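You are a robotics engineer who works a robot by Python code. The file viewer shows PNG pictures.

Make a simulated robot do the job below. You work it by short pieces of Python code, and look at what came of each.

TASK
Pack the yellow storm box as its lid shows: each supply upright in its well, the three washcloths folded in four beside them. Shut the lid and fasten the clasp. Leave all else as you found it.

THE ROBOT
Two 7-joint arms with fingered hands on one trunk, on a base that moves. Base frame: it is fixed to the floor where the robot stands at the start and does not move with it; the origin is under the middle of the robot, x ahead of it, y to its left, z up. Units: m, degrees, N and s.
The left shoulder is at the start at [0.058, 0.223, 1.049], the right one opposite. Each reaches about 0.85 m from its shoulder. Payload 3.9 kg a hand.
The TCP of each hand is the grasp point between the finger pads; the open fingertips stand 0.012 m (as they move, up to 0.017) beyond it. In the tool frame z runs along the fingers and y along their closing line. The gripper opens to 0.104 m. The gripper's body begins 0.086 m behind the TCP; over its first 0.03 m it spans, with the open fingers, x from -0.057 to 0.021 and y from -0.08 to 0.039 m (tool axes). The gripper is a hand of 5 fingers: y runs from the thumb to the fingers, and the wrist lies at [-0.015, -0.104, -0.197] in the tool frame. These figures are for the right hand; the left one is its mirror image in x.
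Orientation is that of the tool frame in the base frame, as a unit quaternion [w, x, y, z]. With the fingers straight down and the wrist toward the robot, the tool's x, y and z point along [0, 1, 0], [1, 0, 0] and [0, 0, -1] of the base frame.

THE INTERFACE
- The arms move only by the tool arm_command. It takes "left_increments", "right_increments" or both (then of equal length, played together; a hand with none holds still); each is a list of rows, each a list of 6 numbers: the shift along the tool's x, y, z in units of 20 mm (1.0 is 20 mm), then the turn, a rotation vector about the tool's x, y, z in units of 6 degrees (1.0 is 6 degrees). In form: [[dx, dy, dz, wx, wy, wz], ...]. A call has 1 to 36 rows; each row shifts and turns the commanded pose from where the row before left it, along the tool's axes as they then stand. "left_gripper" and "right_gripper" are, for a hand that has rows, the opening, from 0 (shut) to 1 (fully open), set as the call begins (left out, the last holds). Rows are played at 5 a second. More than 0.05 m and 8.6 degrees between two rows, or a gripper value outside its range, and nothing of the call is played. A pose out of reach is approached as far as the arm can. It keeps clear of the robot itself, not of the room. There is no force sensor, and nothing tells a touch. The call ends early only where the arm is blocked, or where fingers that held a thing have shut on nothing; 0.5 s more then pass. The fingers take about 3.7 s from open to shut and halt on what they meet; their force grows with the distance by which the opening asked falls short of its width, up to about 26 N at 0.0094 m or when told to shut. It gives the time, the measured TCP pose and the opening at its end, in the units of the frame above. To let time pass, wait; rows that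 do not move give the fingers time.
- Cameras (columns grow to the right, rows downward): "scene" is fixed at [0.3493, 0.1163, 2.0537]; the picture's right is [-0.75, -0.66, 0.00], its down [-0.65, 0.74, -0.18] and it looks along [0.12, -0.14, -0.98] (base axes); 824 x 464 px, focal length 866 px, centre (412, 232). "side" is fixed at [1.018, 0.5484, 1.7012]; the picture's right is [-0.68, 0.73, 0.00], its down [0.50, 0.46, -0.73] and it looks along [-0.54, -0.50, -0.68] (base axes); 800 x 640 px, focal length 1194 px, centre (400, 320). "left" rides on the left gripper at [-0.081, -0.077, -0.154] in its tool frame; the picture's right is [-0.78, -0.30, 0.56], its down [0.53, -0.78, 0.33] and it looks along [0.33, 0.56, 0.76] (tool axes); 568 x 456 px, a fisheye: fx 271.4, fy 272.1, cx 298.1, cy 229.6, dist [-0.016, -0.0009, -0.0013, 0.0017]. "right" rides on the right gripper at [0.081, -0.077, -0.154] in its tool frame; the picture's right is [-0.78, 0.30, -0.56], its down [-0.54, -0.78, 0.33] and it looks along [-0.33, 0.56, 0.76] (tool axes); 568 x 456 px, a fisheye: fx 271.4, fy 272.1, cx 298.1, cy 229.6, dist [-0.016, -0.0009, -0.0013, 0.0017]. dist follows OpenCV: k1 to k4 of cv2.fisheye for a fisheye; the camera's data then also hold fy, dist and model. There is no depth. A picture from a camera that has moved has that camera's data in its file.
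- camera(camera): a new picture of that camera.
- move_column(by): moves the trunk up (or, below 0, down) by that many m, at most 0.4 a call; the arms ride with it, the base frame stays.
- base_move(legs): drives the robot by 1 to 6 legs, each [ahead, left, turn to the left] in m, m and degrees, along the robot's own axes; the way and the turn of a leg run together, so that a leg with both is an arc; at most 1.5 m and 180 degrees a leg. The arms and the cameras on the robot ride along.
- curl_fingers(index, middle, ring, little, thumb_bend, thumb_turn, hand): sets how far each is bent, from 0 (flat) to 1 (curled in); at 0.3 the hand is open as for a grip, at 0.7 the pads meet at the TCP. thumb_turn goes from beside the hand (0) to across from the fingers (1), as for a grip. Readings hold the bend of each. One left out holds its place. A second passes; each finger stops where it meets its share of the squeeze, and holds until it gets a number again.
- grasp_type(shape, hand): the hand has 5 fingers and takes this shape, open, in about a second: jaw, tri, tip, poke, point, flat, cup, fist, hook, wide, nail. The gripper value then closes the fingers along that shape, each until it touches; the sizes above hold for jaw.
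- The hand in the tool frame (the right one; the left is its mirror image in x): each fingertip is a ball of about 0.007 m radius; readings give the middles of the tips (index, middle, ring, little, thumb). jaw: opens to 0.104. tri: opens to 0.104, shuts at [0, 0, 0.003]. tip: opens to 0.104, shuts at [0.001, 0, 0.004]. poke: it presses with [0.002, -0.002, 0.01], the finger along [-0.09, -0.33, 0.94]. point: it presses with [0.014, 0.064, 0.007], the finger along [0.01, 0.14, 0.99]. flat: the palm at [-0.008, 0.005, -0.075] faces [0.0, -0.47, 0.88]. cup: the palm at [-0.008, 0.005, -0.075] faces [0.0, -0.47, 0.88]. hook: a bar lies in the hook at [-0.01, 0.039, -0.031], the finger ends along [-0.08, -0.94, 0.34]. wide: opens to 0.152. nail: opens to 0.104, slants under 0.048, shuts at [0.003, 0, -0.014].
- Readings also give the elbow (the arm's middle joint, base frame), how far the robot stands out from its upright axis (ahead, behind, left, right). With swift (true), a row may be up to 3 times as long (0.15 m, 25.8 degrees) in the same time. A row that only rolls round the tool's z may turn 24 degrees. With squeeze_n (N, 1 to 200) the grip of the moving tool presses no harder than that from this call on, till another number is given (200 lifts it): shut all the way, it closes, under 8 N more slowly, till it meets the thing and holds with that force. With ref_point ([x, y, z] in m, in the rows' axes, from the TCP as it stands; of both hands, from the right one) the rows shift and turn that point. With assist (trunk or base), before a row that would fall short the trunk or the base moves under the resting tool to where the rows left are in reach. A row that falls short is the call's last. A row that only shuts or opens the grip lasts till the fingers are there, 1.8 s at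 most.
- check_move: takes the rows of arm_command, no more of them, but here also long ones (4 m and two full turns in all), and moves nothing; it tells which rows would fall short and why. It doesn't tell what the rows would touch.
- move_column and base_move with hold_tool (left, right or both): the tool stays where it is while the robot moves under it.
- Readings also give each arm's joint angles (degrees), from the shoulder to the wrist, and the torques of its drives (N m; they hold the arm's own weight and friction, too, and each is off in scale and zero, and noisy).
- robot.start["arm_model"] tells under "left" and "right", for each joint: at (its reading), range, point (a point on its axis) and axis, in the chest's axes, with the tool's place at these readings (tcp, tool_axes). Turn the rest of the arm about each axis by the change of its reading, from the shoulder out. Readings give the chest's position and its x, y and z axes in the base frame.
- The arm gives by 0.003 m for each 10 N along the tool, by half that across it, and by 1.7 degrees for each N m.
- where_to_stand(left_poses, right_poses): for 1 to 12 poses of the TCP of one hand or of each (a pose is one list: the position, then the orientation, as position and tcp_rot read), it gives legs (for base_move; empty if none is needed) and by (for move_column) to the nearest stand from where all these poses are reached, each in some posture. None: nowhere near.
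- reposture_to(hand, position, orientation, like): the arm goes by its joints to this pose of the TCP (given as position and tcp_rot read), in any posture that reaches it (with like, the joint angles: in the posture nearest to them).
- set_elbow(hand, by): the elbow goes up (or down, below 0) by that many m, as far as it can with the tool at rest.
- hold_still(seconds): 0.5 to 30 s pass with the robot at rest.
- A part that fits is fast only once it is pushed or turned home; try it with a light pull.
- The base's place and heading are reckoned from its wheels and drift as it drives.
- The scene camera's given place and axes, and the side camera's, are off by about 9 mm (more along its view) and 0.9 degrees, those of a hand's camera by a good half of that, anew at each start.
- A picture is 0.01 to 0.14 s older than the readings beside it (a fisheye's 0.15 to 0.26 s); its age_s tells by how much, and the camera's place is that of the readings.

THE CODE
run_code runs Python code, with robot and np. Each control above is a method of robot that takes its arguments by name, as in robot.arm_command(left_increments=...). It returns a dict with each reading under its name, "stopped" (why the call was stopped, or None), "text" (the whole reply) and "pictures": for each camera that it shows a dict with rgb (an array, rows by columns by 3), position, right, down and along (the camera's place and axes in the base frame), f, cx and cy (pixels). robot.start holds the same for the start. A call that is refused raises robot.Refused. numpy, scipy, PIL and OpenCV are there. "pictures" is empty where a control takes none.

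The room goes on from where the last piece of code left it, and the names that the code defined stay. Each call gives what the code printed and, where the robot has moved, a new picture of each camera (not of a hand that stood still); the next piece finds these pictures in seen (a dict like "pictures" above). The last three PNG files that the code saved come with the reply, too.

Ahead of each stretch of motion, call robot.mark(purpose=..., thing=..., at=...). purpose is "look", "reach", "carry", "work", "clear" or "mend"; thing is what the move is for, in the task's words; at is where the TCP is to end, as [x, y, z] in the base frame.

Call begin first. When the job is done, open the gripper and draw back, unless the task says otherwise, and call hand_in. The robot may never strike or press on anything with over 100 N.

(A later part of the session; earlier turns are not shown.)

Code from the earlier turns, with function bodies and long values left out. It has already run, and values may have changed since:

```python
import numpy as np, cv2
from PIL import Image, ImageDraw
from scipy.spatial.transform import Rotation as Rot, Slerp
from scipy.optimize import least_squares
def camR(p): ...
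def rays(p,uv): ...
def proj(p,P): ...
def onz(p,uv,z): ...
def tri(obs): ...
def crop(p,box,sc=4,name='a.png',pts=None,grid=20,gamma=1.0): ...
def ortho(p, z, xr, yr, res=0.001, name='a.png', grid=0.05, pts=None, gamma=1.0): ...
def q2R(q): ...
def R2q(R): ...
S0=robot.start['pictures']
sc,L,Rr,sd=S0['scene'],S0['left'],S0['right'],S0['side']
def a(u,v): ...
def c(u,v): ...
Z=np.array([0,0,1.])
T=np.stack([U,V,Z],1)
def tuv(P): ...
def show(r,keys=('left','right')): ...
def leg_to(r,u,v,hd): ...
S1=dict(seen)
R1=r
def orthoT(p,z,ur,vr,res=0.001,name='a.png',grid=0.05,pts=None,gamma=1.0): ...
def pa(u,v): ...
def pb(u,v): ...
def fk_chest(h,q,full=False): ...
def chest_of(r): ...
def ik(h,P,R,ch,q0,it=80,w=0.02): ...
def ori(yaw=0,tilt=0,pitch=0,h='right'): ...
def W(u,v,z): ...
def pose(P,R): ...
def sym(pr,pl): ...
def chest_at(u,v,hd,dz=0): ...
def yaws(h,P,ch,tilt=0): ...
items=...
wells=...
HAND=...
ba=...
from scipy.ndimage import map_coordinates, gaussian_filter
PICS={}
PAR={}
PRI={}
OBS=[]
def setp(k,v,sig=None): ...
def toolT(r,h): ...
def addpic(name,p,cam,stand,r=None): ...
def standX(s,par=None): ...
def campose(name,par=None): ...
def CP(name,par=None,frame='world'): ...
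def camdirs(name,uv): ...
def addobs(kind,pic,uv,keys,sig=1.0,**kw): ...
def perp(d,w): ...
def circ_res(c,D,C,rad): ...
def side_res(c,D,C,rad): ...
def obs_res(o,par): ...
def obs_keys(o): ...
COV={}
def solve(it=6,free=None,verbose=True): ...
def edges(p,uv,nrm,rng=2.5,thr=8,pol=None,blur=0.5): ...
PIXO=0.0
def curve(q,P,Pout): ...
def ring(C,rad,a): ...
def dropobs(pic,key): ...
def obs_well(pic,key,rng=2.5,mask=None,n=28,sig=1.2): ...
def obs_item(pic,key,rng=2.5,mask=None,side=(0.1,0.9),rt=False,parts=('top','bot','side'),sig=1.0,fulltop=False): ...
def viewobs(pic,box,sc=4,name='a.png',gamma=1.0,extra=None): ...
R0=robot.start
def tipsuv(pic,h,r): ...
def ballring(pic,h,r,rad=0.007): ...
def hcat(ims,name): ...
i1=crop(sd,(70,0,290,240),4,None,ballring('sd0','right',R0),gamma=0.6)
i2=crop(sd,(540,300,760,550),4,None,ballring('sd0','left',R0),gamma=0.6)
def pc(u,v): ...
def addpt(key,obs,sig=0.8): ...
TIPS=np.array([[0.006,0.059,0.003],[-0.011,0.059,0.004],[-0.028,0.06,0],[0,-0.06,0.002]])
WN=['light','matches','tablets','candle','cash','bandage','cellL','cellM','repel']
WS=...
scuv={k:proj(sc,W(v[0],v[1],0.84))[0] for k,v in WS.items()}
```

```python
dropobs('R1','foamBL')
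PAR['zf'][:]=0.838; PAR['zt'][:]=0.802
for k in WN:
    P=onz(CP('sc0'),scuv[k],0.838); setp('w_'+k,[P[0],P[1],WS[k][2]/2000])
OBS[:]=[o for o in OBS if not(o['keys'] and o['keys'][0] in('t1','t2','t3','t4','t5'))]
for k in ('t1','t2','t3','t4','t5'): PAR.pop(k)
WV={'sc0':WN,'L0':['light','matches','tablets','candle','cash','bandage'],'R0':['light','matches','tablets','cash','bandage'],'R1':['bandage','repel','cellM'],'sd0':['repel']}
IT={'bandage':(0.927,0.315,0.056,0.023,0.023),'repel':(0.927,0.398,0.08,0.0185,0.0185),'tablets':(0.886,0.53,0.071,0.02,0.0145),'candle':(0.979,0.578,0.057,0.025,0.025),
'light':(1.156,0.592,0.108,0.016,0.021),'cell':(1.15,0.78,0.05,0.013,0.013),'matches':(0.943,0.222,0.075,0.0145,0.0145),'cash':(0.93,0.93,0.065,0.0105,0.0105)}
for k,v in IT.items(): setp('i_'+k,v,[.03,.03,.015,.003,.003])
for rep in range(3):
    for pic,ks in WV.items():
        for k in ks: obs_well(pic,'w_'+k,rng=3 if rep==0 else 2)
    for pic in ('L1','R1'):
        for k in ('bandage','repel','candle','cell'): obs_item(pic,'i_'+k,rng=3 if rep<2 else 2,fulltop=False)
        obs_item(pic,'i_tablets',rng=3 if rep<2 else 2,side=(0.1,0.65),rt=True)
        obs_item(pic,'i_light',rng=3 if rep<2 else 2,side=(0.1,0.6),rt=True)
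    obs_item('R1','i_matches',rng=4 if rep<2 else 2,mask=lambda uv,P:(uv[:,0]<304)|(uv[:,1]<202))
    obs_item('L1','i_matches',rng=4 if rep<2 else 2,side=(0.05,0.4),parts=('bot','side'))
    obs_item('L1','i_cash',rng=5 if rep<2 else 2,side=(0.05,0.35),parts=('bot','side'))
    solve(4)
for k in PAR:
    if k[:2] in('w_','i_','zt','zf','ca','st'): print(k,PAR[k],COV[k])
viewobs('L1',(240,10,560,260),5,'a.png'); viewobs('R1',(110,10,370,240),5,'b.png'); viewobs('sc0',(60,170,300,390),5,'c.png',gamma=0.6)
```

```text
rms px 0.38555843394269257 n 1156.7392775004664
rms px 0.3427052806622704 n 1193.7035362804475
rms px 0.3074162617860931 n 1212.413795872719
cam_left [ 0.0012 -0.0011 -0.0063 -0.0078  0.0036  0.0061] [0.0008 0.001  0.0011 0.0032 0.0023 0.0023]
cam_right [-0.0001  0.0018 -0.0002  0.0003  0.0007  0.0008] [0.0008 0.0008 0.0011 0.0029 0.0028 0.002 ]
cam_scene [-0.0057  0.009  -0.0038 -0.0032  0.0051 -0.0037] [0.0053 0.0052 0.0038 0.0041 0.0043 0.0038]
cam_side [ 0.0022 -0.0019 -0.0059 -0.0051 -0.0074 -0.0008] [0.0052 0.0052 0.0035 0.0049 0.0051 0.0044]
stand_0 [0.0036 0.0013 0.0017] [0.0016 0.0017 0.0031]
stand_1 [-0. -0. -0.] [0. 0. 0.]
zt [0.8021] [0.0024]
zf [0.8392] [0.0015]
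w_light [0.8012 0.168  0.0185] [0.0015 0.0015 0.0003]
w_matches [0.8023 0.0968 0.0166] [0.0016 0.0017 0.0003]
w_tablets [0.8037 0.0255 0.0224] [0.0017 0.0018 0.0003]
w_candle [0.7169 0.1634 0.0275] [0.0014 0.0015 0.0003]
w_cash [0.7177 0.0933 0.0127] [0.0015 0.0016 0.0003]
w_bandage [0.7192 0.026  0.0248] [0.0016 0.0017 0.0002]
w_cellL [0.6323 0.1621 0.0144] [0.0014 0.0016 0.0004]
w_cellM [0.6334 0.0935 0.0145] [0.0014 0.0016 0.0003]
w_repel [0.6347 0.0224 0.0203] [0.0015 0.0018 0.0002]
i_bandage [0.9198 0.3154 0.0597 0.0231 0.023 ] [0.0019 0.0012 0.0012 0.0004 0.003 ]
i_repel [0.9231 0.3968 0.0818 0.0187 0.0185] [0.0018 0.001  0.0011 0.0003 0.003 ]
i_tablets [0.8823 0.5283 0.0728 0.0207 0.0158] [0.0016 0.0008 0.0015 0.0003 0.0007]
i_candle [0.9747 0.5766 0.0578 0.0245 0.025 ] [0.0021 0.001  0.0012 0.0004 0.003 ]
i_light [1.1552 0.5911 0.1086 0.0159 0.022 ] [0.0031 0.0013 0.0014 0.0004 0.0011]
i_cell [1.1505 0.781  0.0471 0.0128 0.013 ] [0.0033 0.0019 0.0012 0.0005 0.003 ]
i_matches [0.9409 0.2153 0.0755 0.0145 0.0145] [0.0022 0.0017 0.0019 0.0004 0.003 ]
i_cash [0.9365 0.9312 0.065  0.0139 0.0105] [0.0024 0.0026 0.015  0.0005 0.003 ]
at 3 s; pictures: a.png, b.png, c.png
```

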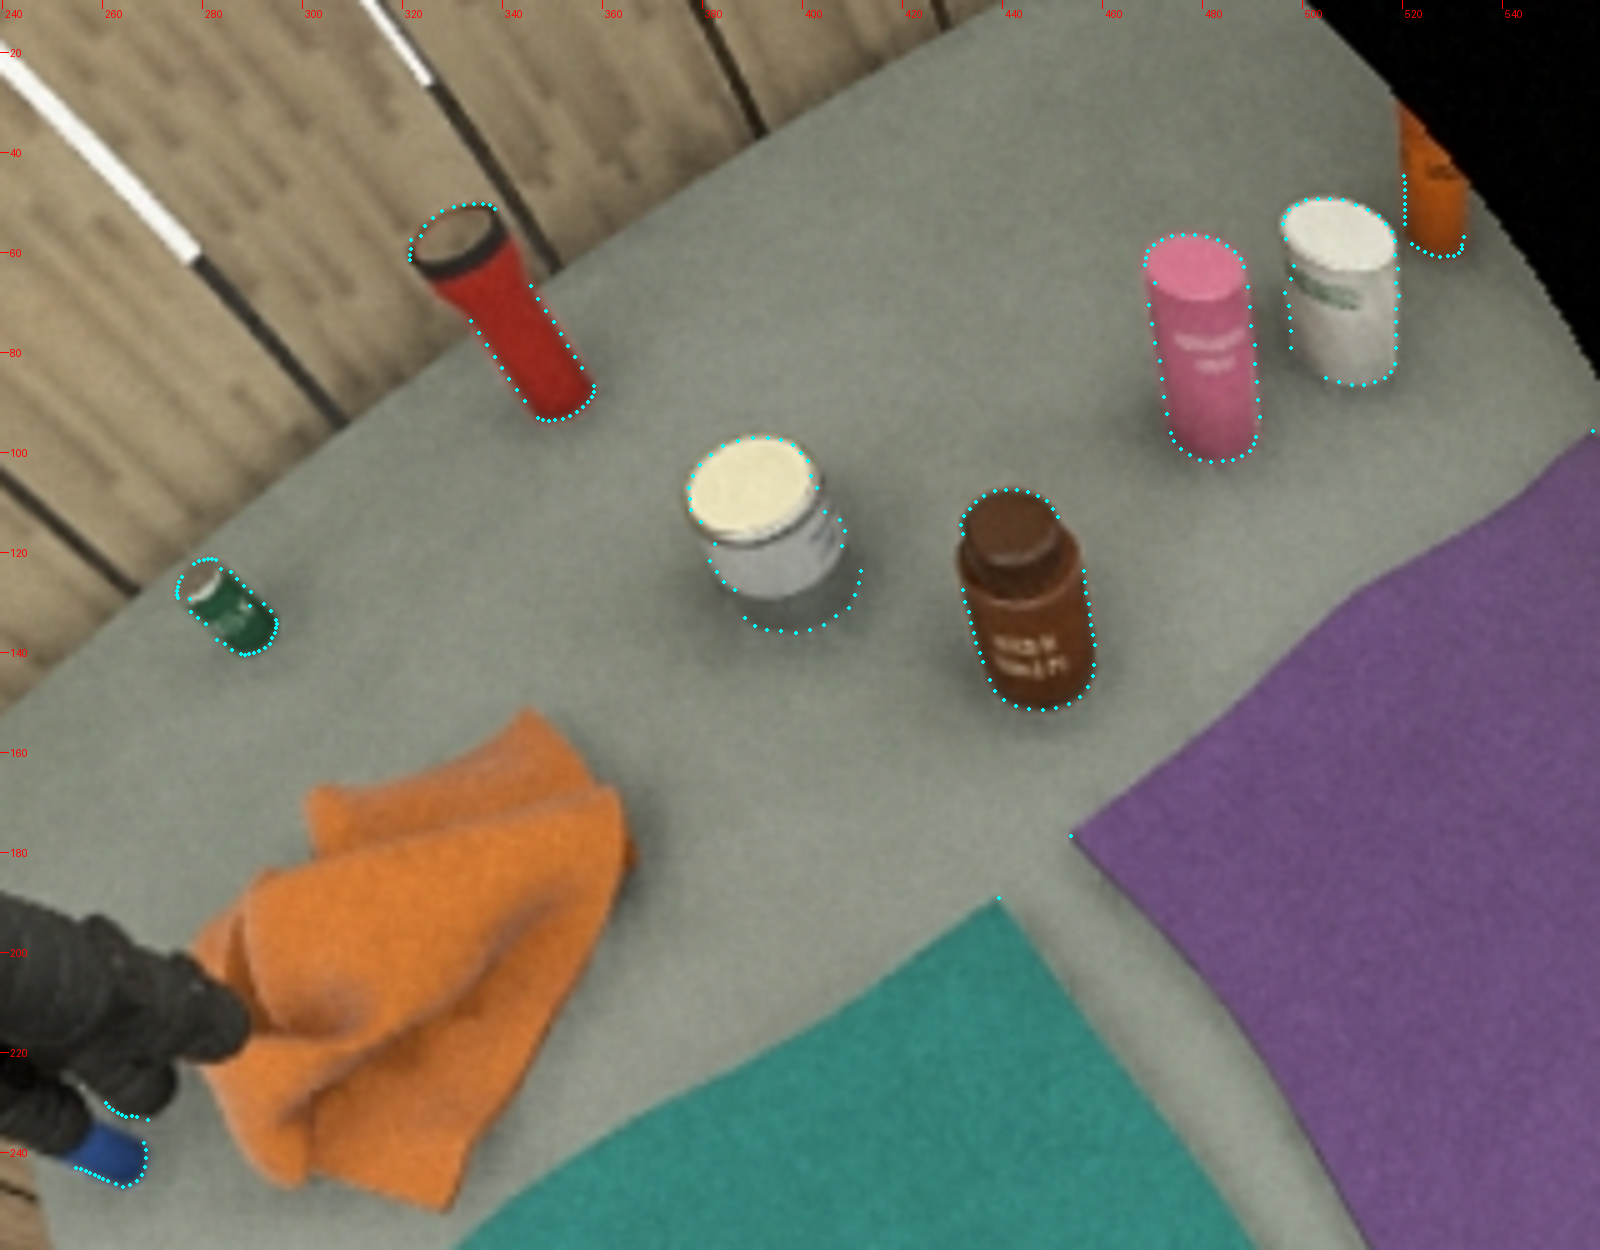

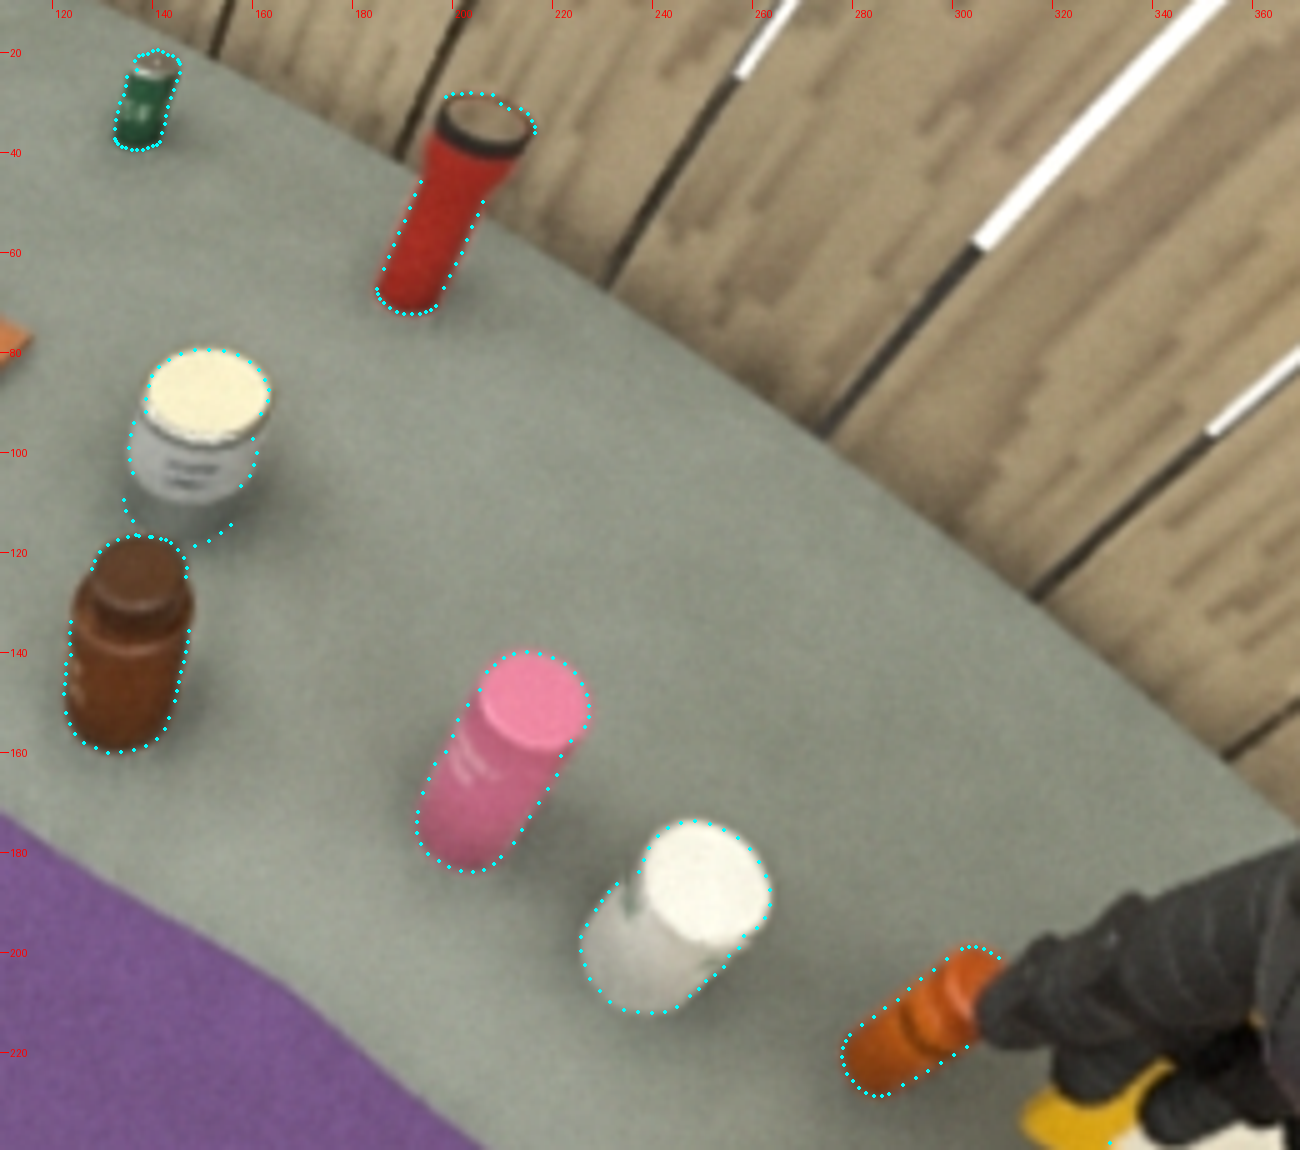

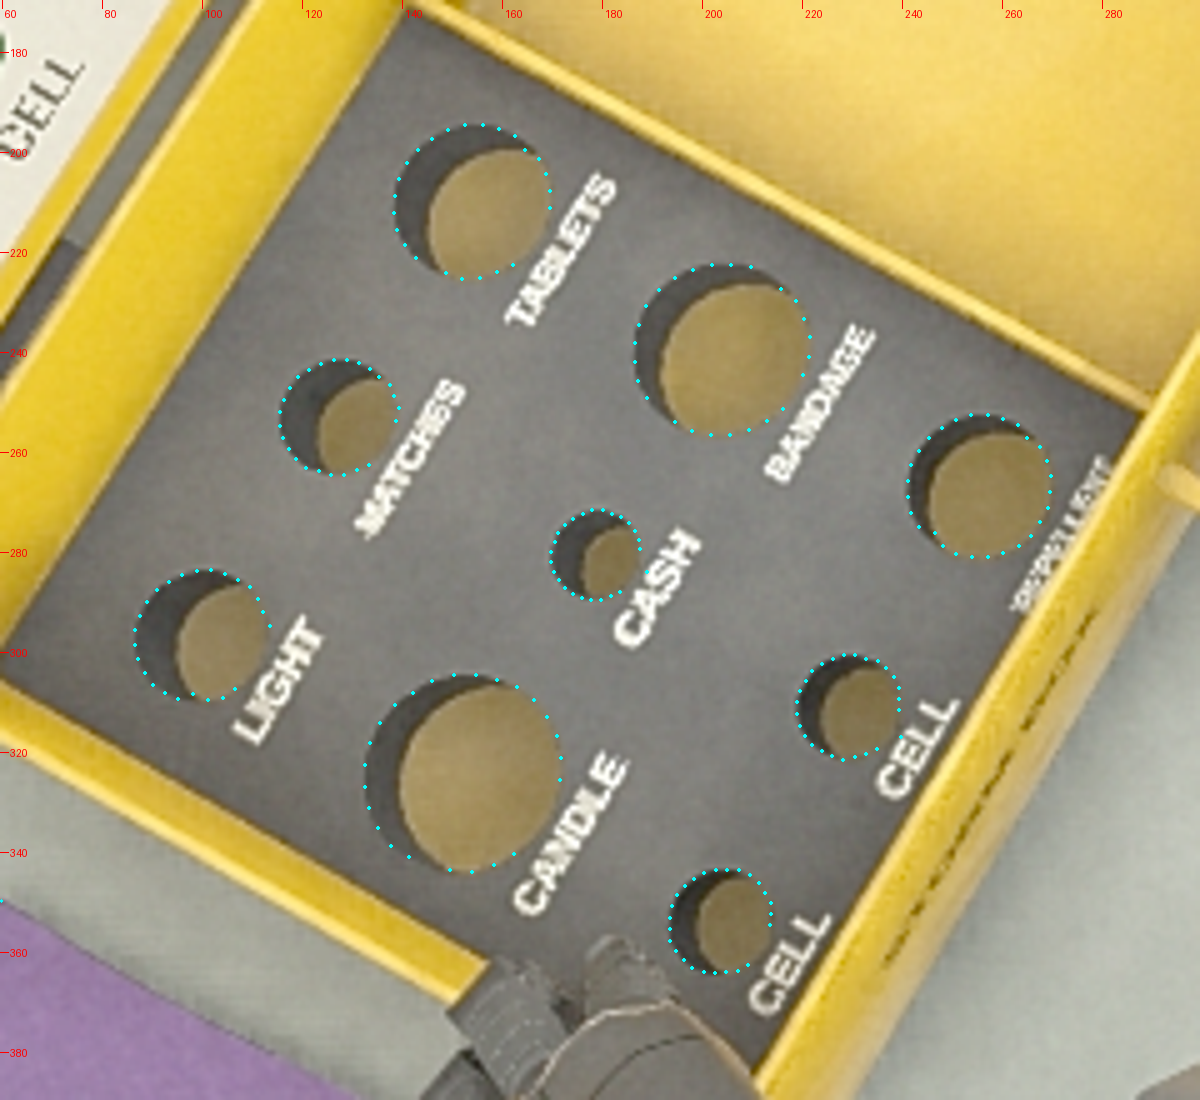

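```python
dropobs('L1','i_cash'); setp('i_cash',(0.936,0.935,0.065,0.0105,0.0105),[.03,.03,.015,.002,.002]); solve(2)
mo=r'''
ST=dict(r=None,stand=1,n=1)
def cur(h):   # tool pose in the corrected table frame
    P,R=toolT(ST['r'],h); Rz,t=standX(ST['stand']); return Rz@P+t,Rz@R
def O(yaw=0,tilt=0,pitch=0,h='right'): return T.T@ori(yaw,tilt,pitch,h)
def dense(wps,n=60):
    # wps: list of (P,R,blend,vmax); corners are rounded by a quadratic blend
    P=[np.array(w[0],float) for w in wps]; Rr_=Rot.from_matrix([w[1] for w in wps]); m=len(wps)-1
    Ls=[max(np.linalg.norm(P[i+1]-P[i]),0.1*(Rr_[i].inv()*Rr_[i+1]).magnitude(),1e-6) for i in range(m)]
    def lin(i,f): return P[i]+(P[i+1]-P[i])*f, Rr_[i]*Rot.from_rotvec((Rr_[i].inv()*Rr_[i+1]).as_rotvec()*f)
    out=[]; f0=0
    for i in range(m):
        b=wps[i+1][2] if i<m-1 else 0
        f1=1-min(b/Ls[i],0.5 if i>0 else 0.95)
        for f in np.linspace(f0,f1,n): out.append((*lin(i,f),wps[i+1][3]))
        if i<m-1:
            f0=min(b/Ls[i+1],0.5 if i<m-2 else 0.95); A_=lin(i,f1); B_=lin(i+1,f0)
            ra=(Rr_[i+1].inv()*A_[1]).as_rotvec(); rb=(Rr_[i+1].inv()*B_[1]).as_rotvec()
            for t in np.linspace(0,1,n//2)[1:-1]:
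                out.append(((1-t)**2*A_[0]+2*t*(1-t)*P[i+1]+t*t*B_[0],Rr_[i+1]*Rot.from_rotvec((1-t)**2*ra+t*t*rb),max(wps[i+1][3],wps[i+2][3]) if b>0 else 0.02))
    return out
def timed(D,acc=0.5,wmax=38,nrows=None):
    P=np.array([d[0] for d in D]); R=Rot.concatenate([d[1] for d in D]); vm=np.array([d[2] for d in D])
    dp=np.linalg.norm(np.diff(P,axis=0),axis=1); dr=np.degrees((R[:-1].inv()*R[1:]).magnitude())
    ds=np.maximum(np.maximum(dp,dr*0.22/wmax*vm[1:]/0.22),1e-9); v=vm.copy(); v[0]=v[-1]=0.015
    for i in range(1,len(v)): v[i]=min(v[i],np.sqrt(v[i-1]**2+2*acc*ds[i-1]))
    for i in range(len(v)-2,-1,-1): v[i]=min(v[i],np.sqrt(v[i+1]**2+2*acc*ds[i]))
    t=np.r_[0,np.cumsum(2*ds/(v[1:]+v[:-1]))]; N=nrows or max(1,int(np.ceil(t[-1]/0.2)))
    tt=np.linspace(0,t[-1],N+1); tt[-1]=t[-1]
    return list(zip(np.stack([np.interp(tt,t,P[:,i]) for i in range(3)],1),Slerp(t,R)(tt).as_matrix()))
def rows_of(poses):
    rows=[]
    for (P0,R0_),(P1_,R1_) in zip(poses[:-1],poses[1:]):
        rows.append([float(x) for x in np.r_[R0_.T@(P1_-P0)/0.02,np.degrees(Rot.from_matrix(R0_.T@R1_).as_rotvec())/6]])
    return rows
def wp(P,R,b=0.04,v=0.22): return (np.array(P,float),R,b,v)
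def plan(h,wps,nrows=None,start=None,**kw):
    P,R=start or cur(h); return timed(dense([wp(P,R)]+list(wps)),nrows=nrows,**kw)
def mark(purpose,thing,P):
    Rz,t=standX(ST['stand']); robot.mark(purpose=purpose,thing=thing,at=[float(x) for x in T@(Rz.T@(np.array(P)-t))])
def brief(r,hs):
    s='t %.1f stopped %s chest z %.3f'%(r['time'],r['stopped'],r['chest position'][2])
    for h in hs:
        P,R=cur(h); s+='\n %s %s y %s z %s gap %.4f J %s elbow %s'%(h,P,R[:,1].round(3),R[:,2].round(3),r[h+'_finger_gap'],r[h+'_joint angles'],tuv(r[h+'_elbow']).round(2))
    print(s)
    if r['stopped']: print(r['text'].split('time:')[0])
def check(**ps):
    kw={h+'_increments':rows_of(p)[:36] for h,p in ps.items()}
    t=robot.check_move(**kw)['text']; print('check:',t.split('time:')[0][:700]); return t
def play(left=None,right=None,quiet=False,**kw):
    rows={h:(rows_of(p) if isinstance(p[0],tuple) else p) for h,p in (('left',left),('right',right)) if p is not None}
    n=max(len(v) for v in rows.values())
    for h in rows: rows[h]=rows[h]+[[0.]*6]*(n-len(rows[h]))
    for i in range(0,n,36):
        r=robot.arm_command(**{h+'_increments':v[i:i+36] for h,v in rows.items()},**(kw if i==0 else {k:v for k,v in kw.items() if 'gripper' not in k})); ST['r']=r
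        if r['stopped']: break
    if not quiet: brief(r,list(rows))
    return r
def snap(*cams):
    ST['n']+=1; names=[]
    for c_ in cams:
        rr=robot.camera(camera=c_); p=rr['pictures'][c_]
        nm={'left':'L','right':'R','scene':'sc','side':'sd'}[c_]+str(ST['n'])
        addpic(nm,p,c_,ST['stand'],rr if 'left_position' in rr else ST['r']); names.append(nm)
    print('pics',names); return names
def gap(g): return float(np.clip(g/0.104,0,1))
ZERO=[[0.]*6]
'''
open('mo.py','w').write(mo); exec(mo)
ST['r']=R1
b_=PAR['i_bandage']; zt=PAR['zt'][0]
pre=np.array([b_[0],b_[1]+0.0025,zt+b_[2]+0.035])
ps=plan('right',[wp(pre+[-0.01,0,0.08],O(0),0.08),wp(pre,O(0),0,0.15)])
print(len(ps)); t=check(right=ps)
mark('reach','bandage',pre)
r=robot.grasp_type(shape='tri',hand='right'); ST['r']=r
print(r['right_fingertips'],r['right_bend'])
```

```text
rms px 0.305018880540754 n 1190.2664167623282
10
check: every row is in reach
right fingertips at the last pose, as now bent (base frame): [[0.898, 0.505, 0.893], [0.902, 0.489, 0.892], [0.905, 0.472, 0.896], [0.906, 0.457, 0.915], [0.784, 0.477, 0.894]]
[[0.0075, 0.058, 0.0032], [-0.0087, 0.0592, 0.0043], [-0.0249, -0.0074, -0.053], [-0.0367, -0.0094, -0.0558], [-0.0002, -0.0589, 0.0023]] [0.31, 0.3, 0.93, 0.92, 0.3, 0.97]
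at 4 s; pictures: scene, side
```

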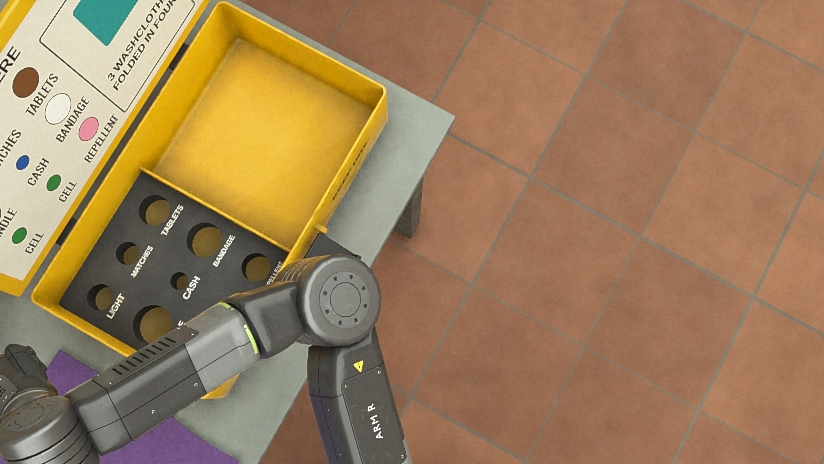

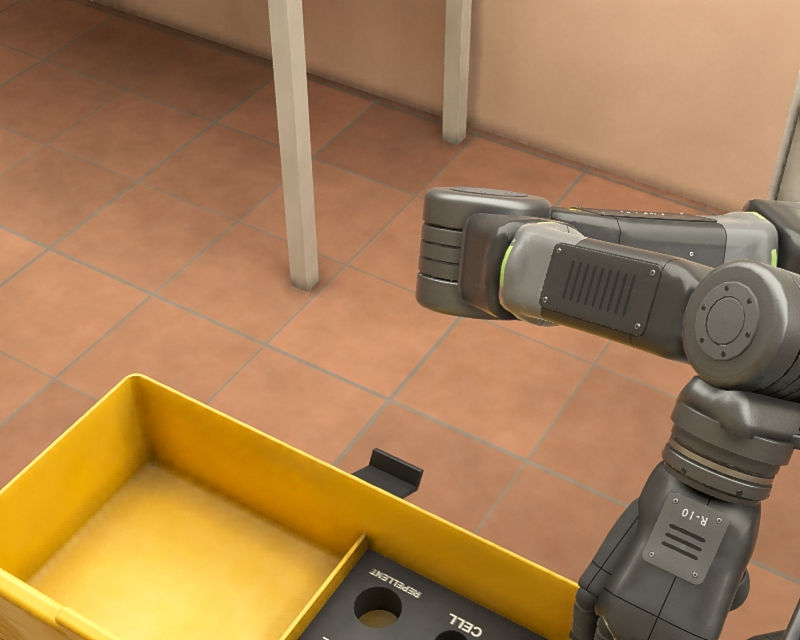

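```python
pre=np.array([b_[0],b_[1]+0.0006,zt+b_[2]+0.035])
ps=plan('right',[wp(pre+[-0.01,0,0.08],O(0),0.08),wp(pre,O(0),0,0.15)])
r=play(right=ps,right_gripper=gap(0.068))
print(pre, r['right_fingertips'])
n,=snap('right')
for rep in range(2):
    for k in ('bandage','repel'): obs_item(n,'i_'+k,rng=4 if rep==0 else 2)
    solve(3)
for k in ('i_bandage','i_repel','zt','cam_right','pic_'+n): print(k,PAR[k],COV[k])
viewobs(n,(100,100,450,400),4,'a.png')
```

```text
t 6.9 stopped None chest z 1.058
 right [0.9189 0.3153 0.8963] y [ 1.     0.002 -0.004] z [-0.004  0.002 -1.   ] gap 0.0678 J [99.6, 26.7, -80.9, 65.7, -117.5, 69.4, -138.6] elbow [0.57 0.13 1.05]
[0.9199 0.3159 0.8967] [[0.0094, 0.0416, 0.0043], [-0.0082, 0.0411, 0.004], [-0.0245, -0.0069, -0.0551], [-0.0369, -0.0086, -0.0606], [0.0002, -0.0413, 0.0035]]
pics ['R2']
rms px 0.31381534312781073 n 1260.1182405704574
rms px 0.30797581791986034 n 1264.2717358618818
i_bandage [0.9195 0.3162 0.0593 0.0233 0.023 ] [0.0011 0.001  0.0009 0.0002 0.003 ]
i_repel [0.9227 0.3975 0.0814 0.0187 0.0185] [0.0011 0.0008 0.001  0.0002 0.003 ]
zt [0.8015] [0.0018]
cam_right [ 0.0004  0.0016  0.0001 -0.0006 -0.0012 -0.0003] [0.0007 0.0007 0.0011 0.0023 0.0022 0.0019]
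pic_R2 [ 0.0001 -0.0003  0.0002 -0.0005 -0.0001 -0.0001] [0.0005 0.0004 0.0005 0.0011 0.0012 0.0012]
at 7 s; pictures: scene, right, side, a.png
```

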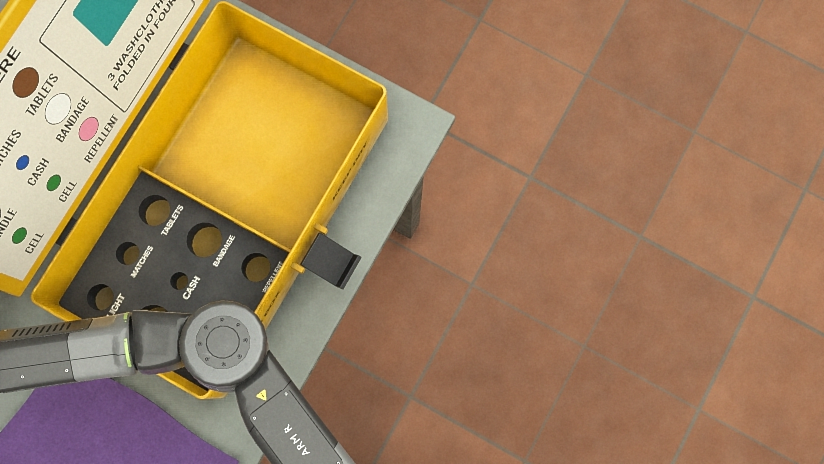

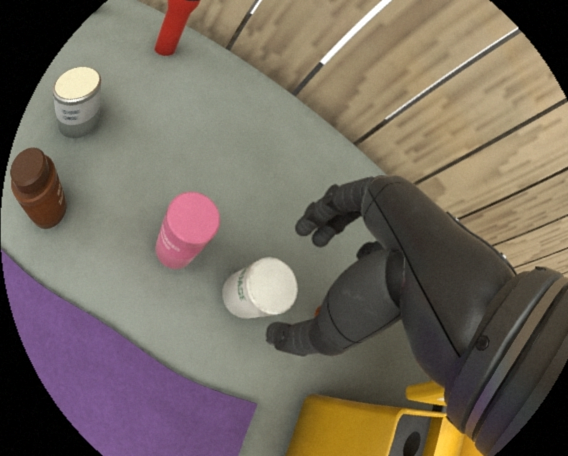

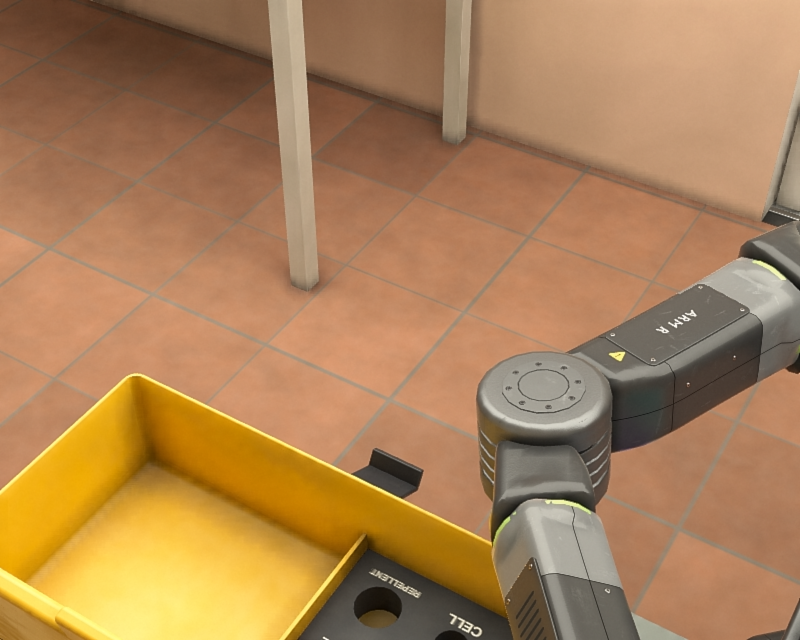

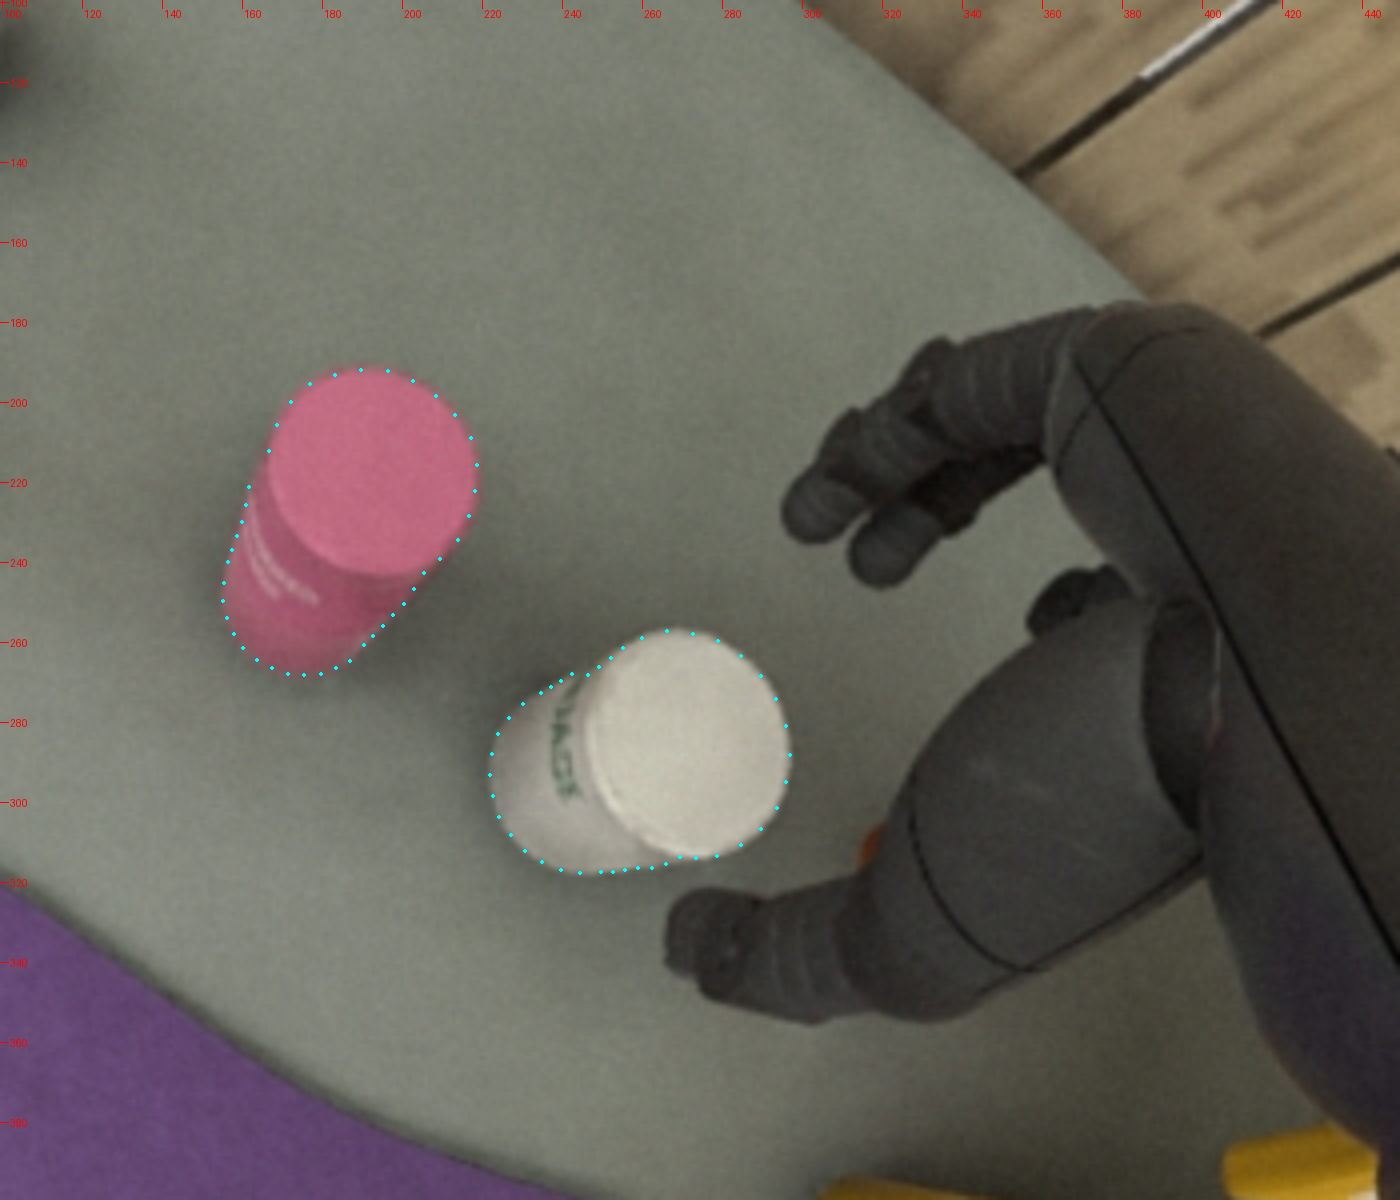

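```python
ih=r'''
def cylframe(x,R0_):   # x: bottom centre (3), tilt (2) about the first two axes of R0_
    return x[:3],R0_@Rot.from_rotvec([x[3],x[4],0]).as_matrix()
def local(q,C,Rc):
    o=dict(q); o['position']=Rc.T@(q['position']-C); o['right'],o['down'],o['along']=(Rc.T@camR(q)).T; return o
HELD={}
def grabbed(h,key):
    w=PAR['i_'+key]; P,R=cur(h)
    HELD[h]=dict(key=key,C=R.T@(np.array([w[0],w[1],PAR['zt'][0]])-P),R=R.T.copy(),h=w[2],r=w[3],rt=w[4]); HELD[h]['C0']=HELD[h]['C'].copy(); HELD[h]['R0']=R.T.copy()
def tipmask(q,r,h,uv,pad=4):
    ok=np.ones(len(uv),bool); tips=np.array(r[h+'_fingertips']); s=1 if h=='right' else -1
    for tip,base,rad in ((tips[0],tips[0]+[0.004*s,0.014,-0.035],0.007),(tips[1],tips[1]+[0,0.014,-0.035],0.007),(tips[4],np.array([0,-0.03,-0.06]),0.009)):
        for f in np.linspace(0,1,6):
            X=tip+(base-tip)*f; c_=proj(q,X)[0]; ok&=np.linalg.norm(uv-c_,axis=1)>q['f']*rad*(1+0.5*f)/np.linalg.norm(X-q['position'])+pad
    return ok
def inhand(h,pic,side=(0.05,0.9),rt=False,parts=('top','bot','side'),name='a.png',sz=0.0006,stilt=0.04,rngs=(4,2.5,2),mask=None,gamma=0.7,fulltop=False):
    H_=HELD[h]; q=CP(pic,frame='tool'); p=PICS[pic]['p']; r=PICS[pic]['r']
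    x=np.r_[H_['C'],Rot.from_matrix(H_['R0'].T@H_['R']).as_rotvec()[:2],H_['r']]; up=H_['R0'][:,2]
    for rng in rngs:
        ql=local(q,*cylframe(x,H_['R0'])); c=ql['position']; b=np.arctan2(c[1],c[0]); al=np.arccos(x[5]/np.hypot(c[0],c[1])); E={}
        for k in parts:
            if k=='side':
                L_=[]
                for s_ in (1,-1):
                    zz=H_['h']*np.linspace(*side,12); dr=np.array([np.cos(b+s_*al),np.sin(b+s_*al),0])
                    P=np.stack([0*zz,0*zz,zz],1)+x[5]*dr; uv,nr=curve(ql,P,P+0.002*dr); e,ok=edges(p,uv,nr,rng); L_.append(e[ok&tipmask(q,r,h,uv)])
                E[k]=np.vstack(L_)
            else:
                rad=H_['rt'] if (rt and k=='top') else x[5]
                a=b+(np.linspace(-al*.9,al*.9,18) if k=='bot' else (np.linspace(0,2*np.pi,36,endpoint=False) if fulltop else np.linspace(al*1.05,2*np.pi-al*1.05,24)))
                C=[0,0,H_['h'] if k=='top' else 0]; uv,nr=curve(ql,ring(C,rad,a),ring(C,rad*1.1,a)); e,ok=edges(p,uv,nr,rng); E[k]=e[ok&tipmask(q,r,h,uv)]
            if mask is not None: E[k]=E[k][mask(E[k])]
        Dd={k:rays(q,e) for k,e in E.items() if len(e)}
        def f(x):
            C,Rc=cylframe(x,H_['R0']); c=Rc.T@(q['position']-C); out=[]
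            for k,D in Dd.items():
                D=D@Rc
                out.append(q['f']*(side_res(c,D,np.zeros(3),x[5]) if k=='side' else circ_res(c,D,np.array([0,0,H_['h'] if k=='top' else 0.0005]),H_['rt'] if (rt and k=='top') else x[5])))
            return np.r_[np.concatenate(out),up@(x[:3]-H_['C0'])/sz*.7,x[3:5]/stilt*.7,(x[5]-H_['r'])/0.0003*.7]
        s=least_squares(f,x,loss='cauchy',f_scale=0.8,x_scale=[1,1,1,20,20,1]); x=s.x
    H_['C'],H_['R']=cylframe(x,H_['R0']); top=H_['C']+H_['R'][:,2]*H_['h']
    print('inhand bottom',H_['C'],'top',top,'moved',H_['C']-H_['C0'],'tilt deg',np.degrees(x[3:5]).round(2),'r %.4f'%x[5],'rms %.2f'%np.sqrt(np.median(s.fun**2)),{k:len(e) for k,e in E.items()})
    if name:
        pts=np.vstack(list(E.values())); m=proj(q,(H_['C']+top)/2)[0].astype(int)
        crop(p,(m[0]-110,m[1]-90,m[0]+110,m[1]+90),5,name,pts,gamma=gamma)
def held_world(h):
    P,R=cur(h); H_=HELD[h]; return P+R@H_['C'],R@H_['R'][:,2]
def over(h,well,zb,R):
    # tool pose that has the held item upright with its bottom at zb over the well, turned least from R
    H_=HELD[h]; a=R@H_['R'][:,2]; ax=np.cross(a,Z); R=Rot.from_rotvec(ax/max(np.linalg.norm(ax),1e-9)*np.arcsin(np.linalg.norm(ax))).as_matrix()@R
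    w=PAR['w_'+well]; return np.array([w[0],w[1],zb])-R@H_['C'],R
'''
open('ih.py','w').write(ih); exec(ih)
for k in ('tablets','candle'): obs_item('R2','i_'+k,side=(0.1,0.65),rt=(k=='tablets'))
solve(2)
b_=PAR['i_bandage']; zt=PAR['zt'][0]
G=np.array([b_[0],b_[1],zt+b_[2]-0.009])
mark('reach','bandage',G)
r=play(right=plan('right',[wp(G,O(0),0,0.1)]))
r=play(right=ZERO,right_gripper=0,squeeze_n=8)
print(G,r['right_fingertips'])
grabbed('right','bandage')
n,=snap('right'); inhand('right',n)
```

```text
rms px 0.3160977585870477 n 1321.3999079050575
t 8.0 stopped None chest z 1.058
 right [0.9198 0.3155 0.8516] y [1.    0.002 0.008] z [ 0.008 -0.004 -1.   ] gap 0.0678 J [95.6, 27.2, -82.6, 66.7, -120.7, 65.1, -136.0] elbow [0.57 0.12 1.03]
t 10.0 stopped None chest z 1.058
 right [0.9197 0.3155 0.8516] y [1.    0.002 0.008] z [ 0.008 -0.004 -1.   ] gap 0.0412 J [95.6, 27.2, -82.6, 66.7, -120.7, 65.2, -136.0] elbow [0.57 0.12 1.03]
[0.9198 0.3159 0.8513] [[0.0096, 0.0256, 0.0042], [-0.0083, 0.0264, 0.0041], [-0.0251, -0.0068, -0.06], [-0.0356, -0.0073, -0.0663], [0.0005, -0.03, 0.0022]]
pics ['R3']
inhand bottom [ 0.0009 -0.0001  0.0506] top [ 0.0006  0.0007 -0.0087] moved [ 0.0003  0.0002 -0.    ] tilt deg [0.05 0.35] r 0.0234 rms 0.13 {'top': 4, 'bot': 17, 'side': 11}
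at 10 s; pictures: scene, right, side, a.png
```

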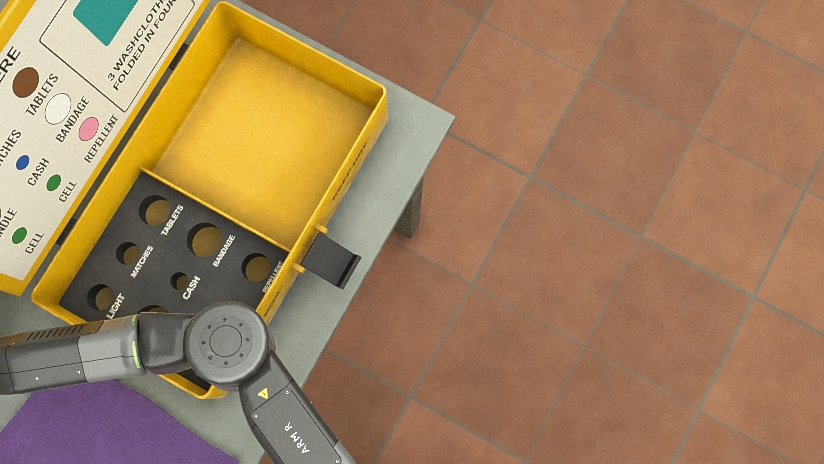

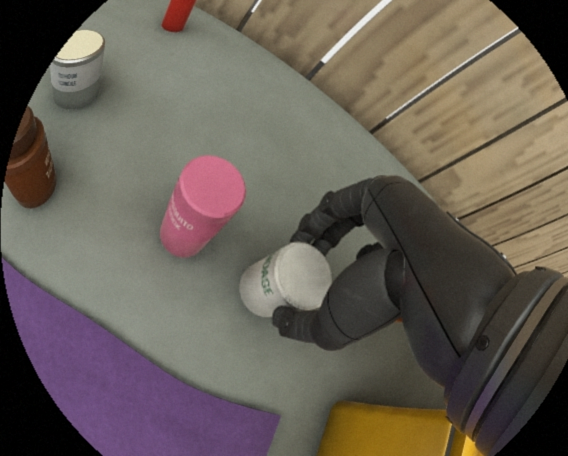

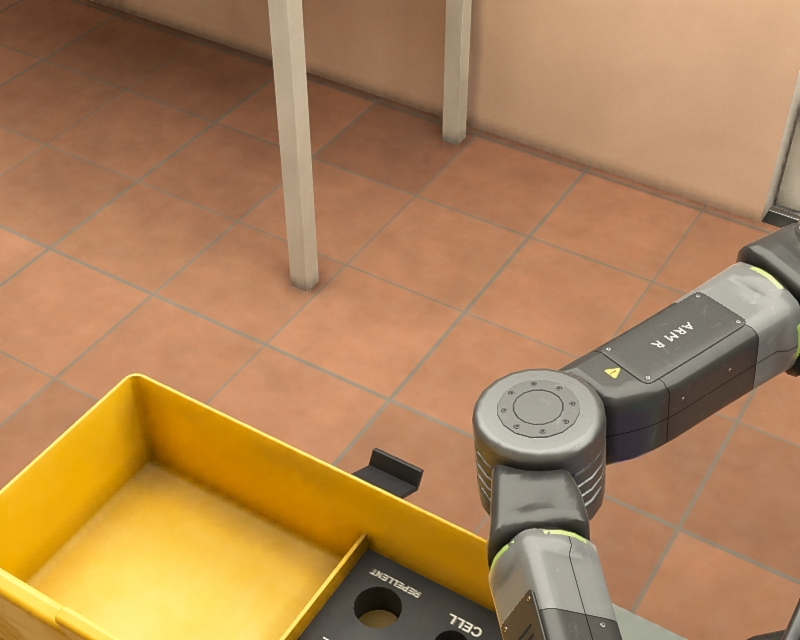

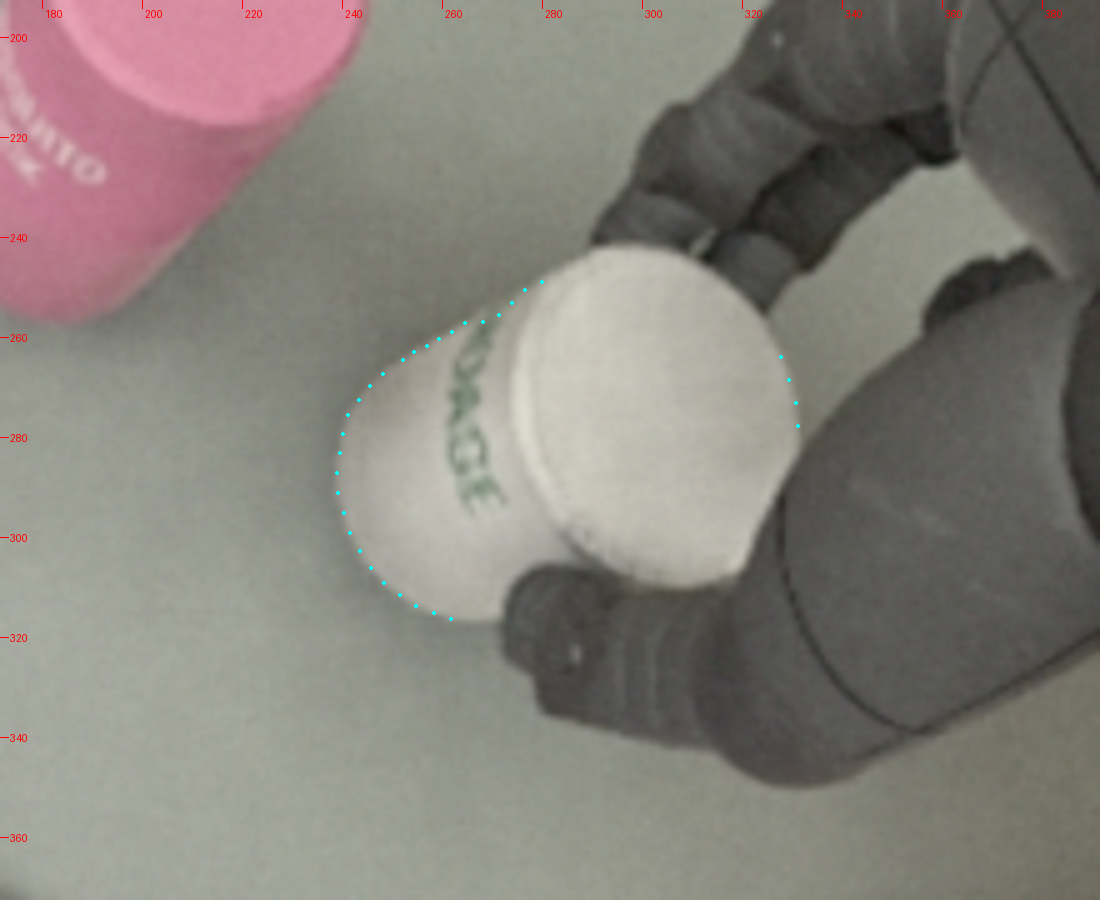

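```python
def tipmask(q,r,h,uv,pad=3):
    ok=np.ones(len(uv),bool); tip=np.array(r[h+'_fingertips'])[4]; s=1 if h=='right' else -1
    segs=[(tip,np.array([0,tip[1]*0.55-0.026,-0.045]),0.007,0.009)]
    for A_,B_,ra,rb in segs:
        for f in np.linspace(0,1,6):
            X=A_+(B_-A_)*f; c_=proj(q,X)[0]; ok&=np.linalg.norm(uv-c_,axis=1)>q['f']*(ra+(rb-ra)*f)/np.linalg.norm(X-q['position'])+pad
    cx=(374,304) if h=='right' else (222,309)
    return ok&(np.hypot(uv[:,0]-cx[0],uv[:,1]-cx[1])>56)
zf=PAR['zf'][0]
Ph,Rh=over('right','bandage',zf+0.014,O(-15))
P0,R0_=cur('right')
ps=plan('right',[wp(P0+[0,0,0.075],R0_,0.05,0.18),wp([0.77,0.29,1.015],O(-5),0.08),wp([Ph[0],Ph[1]+0.01,1.015],Rh,0.07),wp(Ph,Rh,0,0.15)])
print(np.array([p[0] for p in ps]).round(3)); t=check(right=ps)
mark('carry','bandage',Ph)
r=play(right=ps)
n,m,k_=snap('right','scene','side'); inhand('right',n)
crop(PICS[n]['p'],(60,120,420,440),4,'b.png',gamma=0.6)
```

```text
[[0.92  0.316 0.852]
 [0.92  0.316 0.863]
 [0.918 0.315 0.893]
 [0.903 0.313 0.93 ]
 [0.871 0.307 0.956]
 [0.835 0.301 0.976]
 [0.801 0.288 0.996]
 [0.773 0.261 1.009]
 [0.757 0.224 1.015]
 [0.748 0.183 1.015]
 [0.74  0.143 1.015]
 [0.732 0.102 1.015]
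 [0.724 0.063 1.006]
 [0.719 0.036 0.975]
 [0.718 0.029 0.941]
 [0.718 0.027 0.915]
 [0.718 0.026 0.903]]
check: every row is in reach
right fingertips at the last pose, as now bent (base frame): [[0.726, 0.17, 0.899], [0.725, 0.153, 0.899], [0.69, 0.139, 0.963], [0.689, 0.128, 0.969], [0.669, 0.165, 0.9]]
t 14.3 stopped None chest z 1.058
 right [0.7175 0.0262 0.9039] y [ 0.965 -0.262  0.01 ] z [ 0.009 -0.006 -1.   ] gap 0.0409 J [95.3, 82.1, -76.1, 106.5, -112.5, 70.5, -137.9] elbow [ 0.33 -0.07  1.05]
pics ['R4', 'sc4', 'sd4']
inhand bottom [-0.0001 -0.0001  0.0506] top [ 0.0012 -0.0004 -0.0088] moved [-0.0007  0.0002 -0.0001] tilt deg [-1.44 -0.77] r 0.0238 rms 0.13 {'top': 15, 'bot': 18, 'side': 12}
at 14 s; pictures: scene, right, side, a.png, b.png
```

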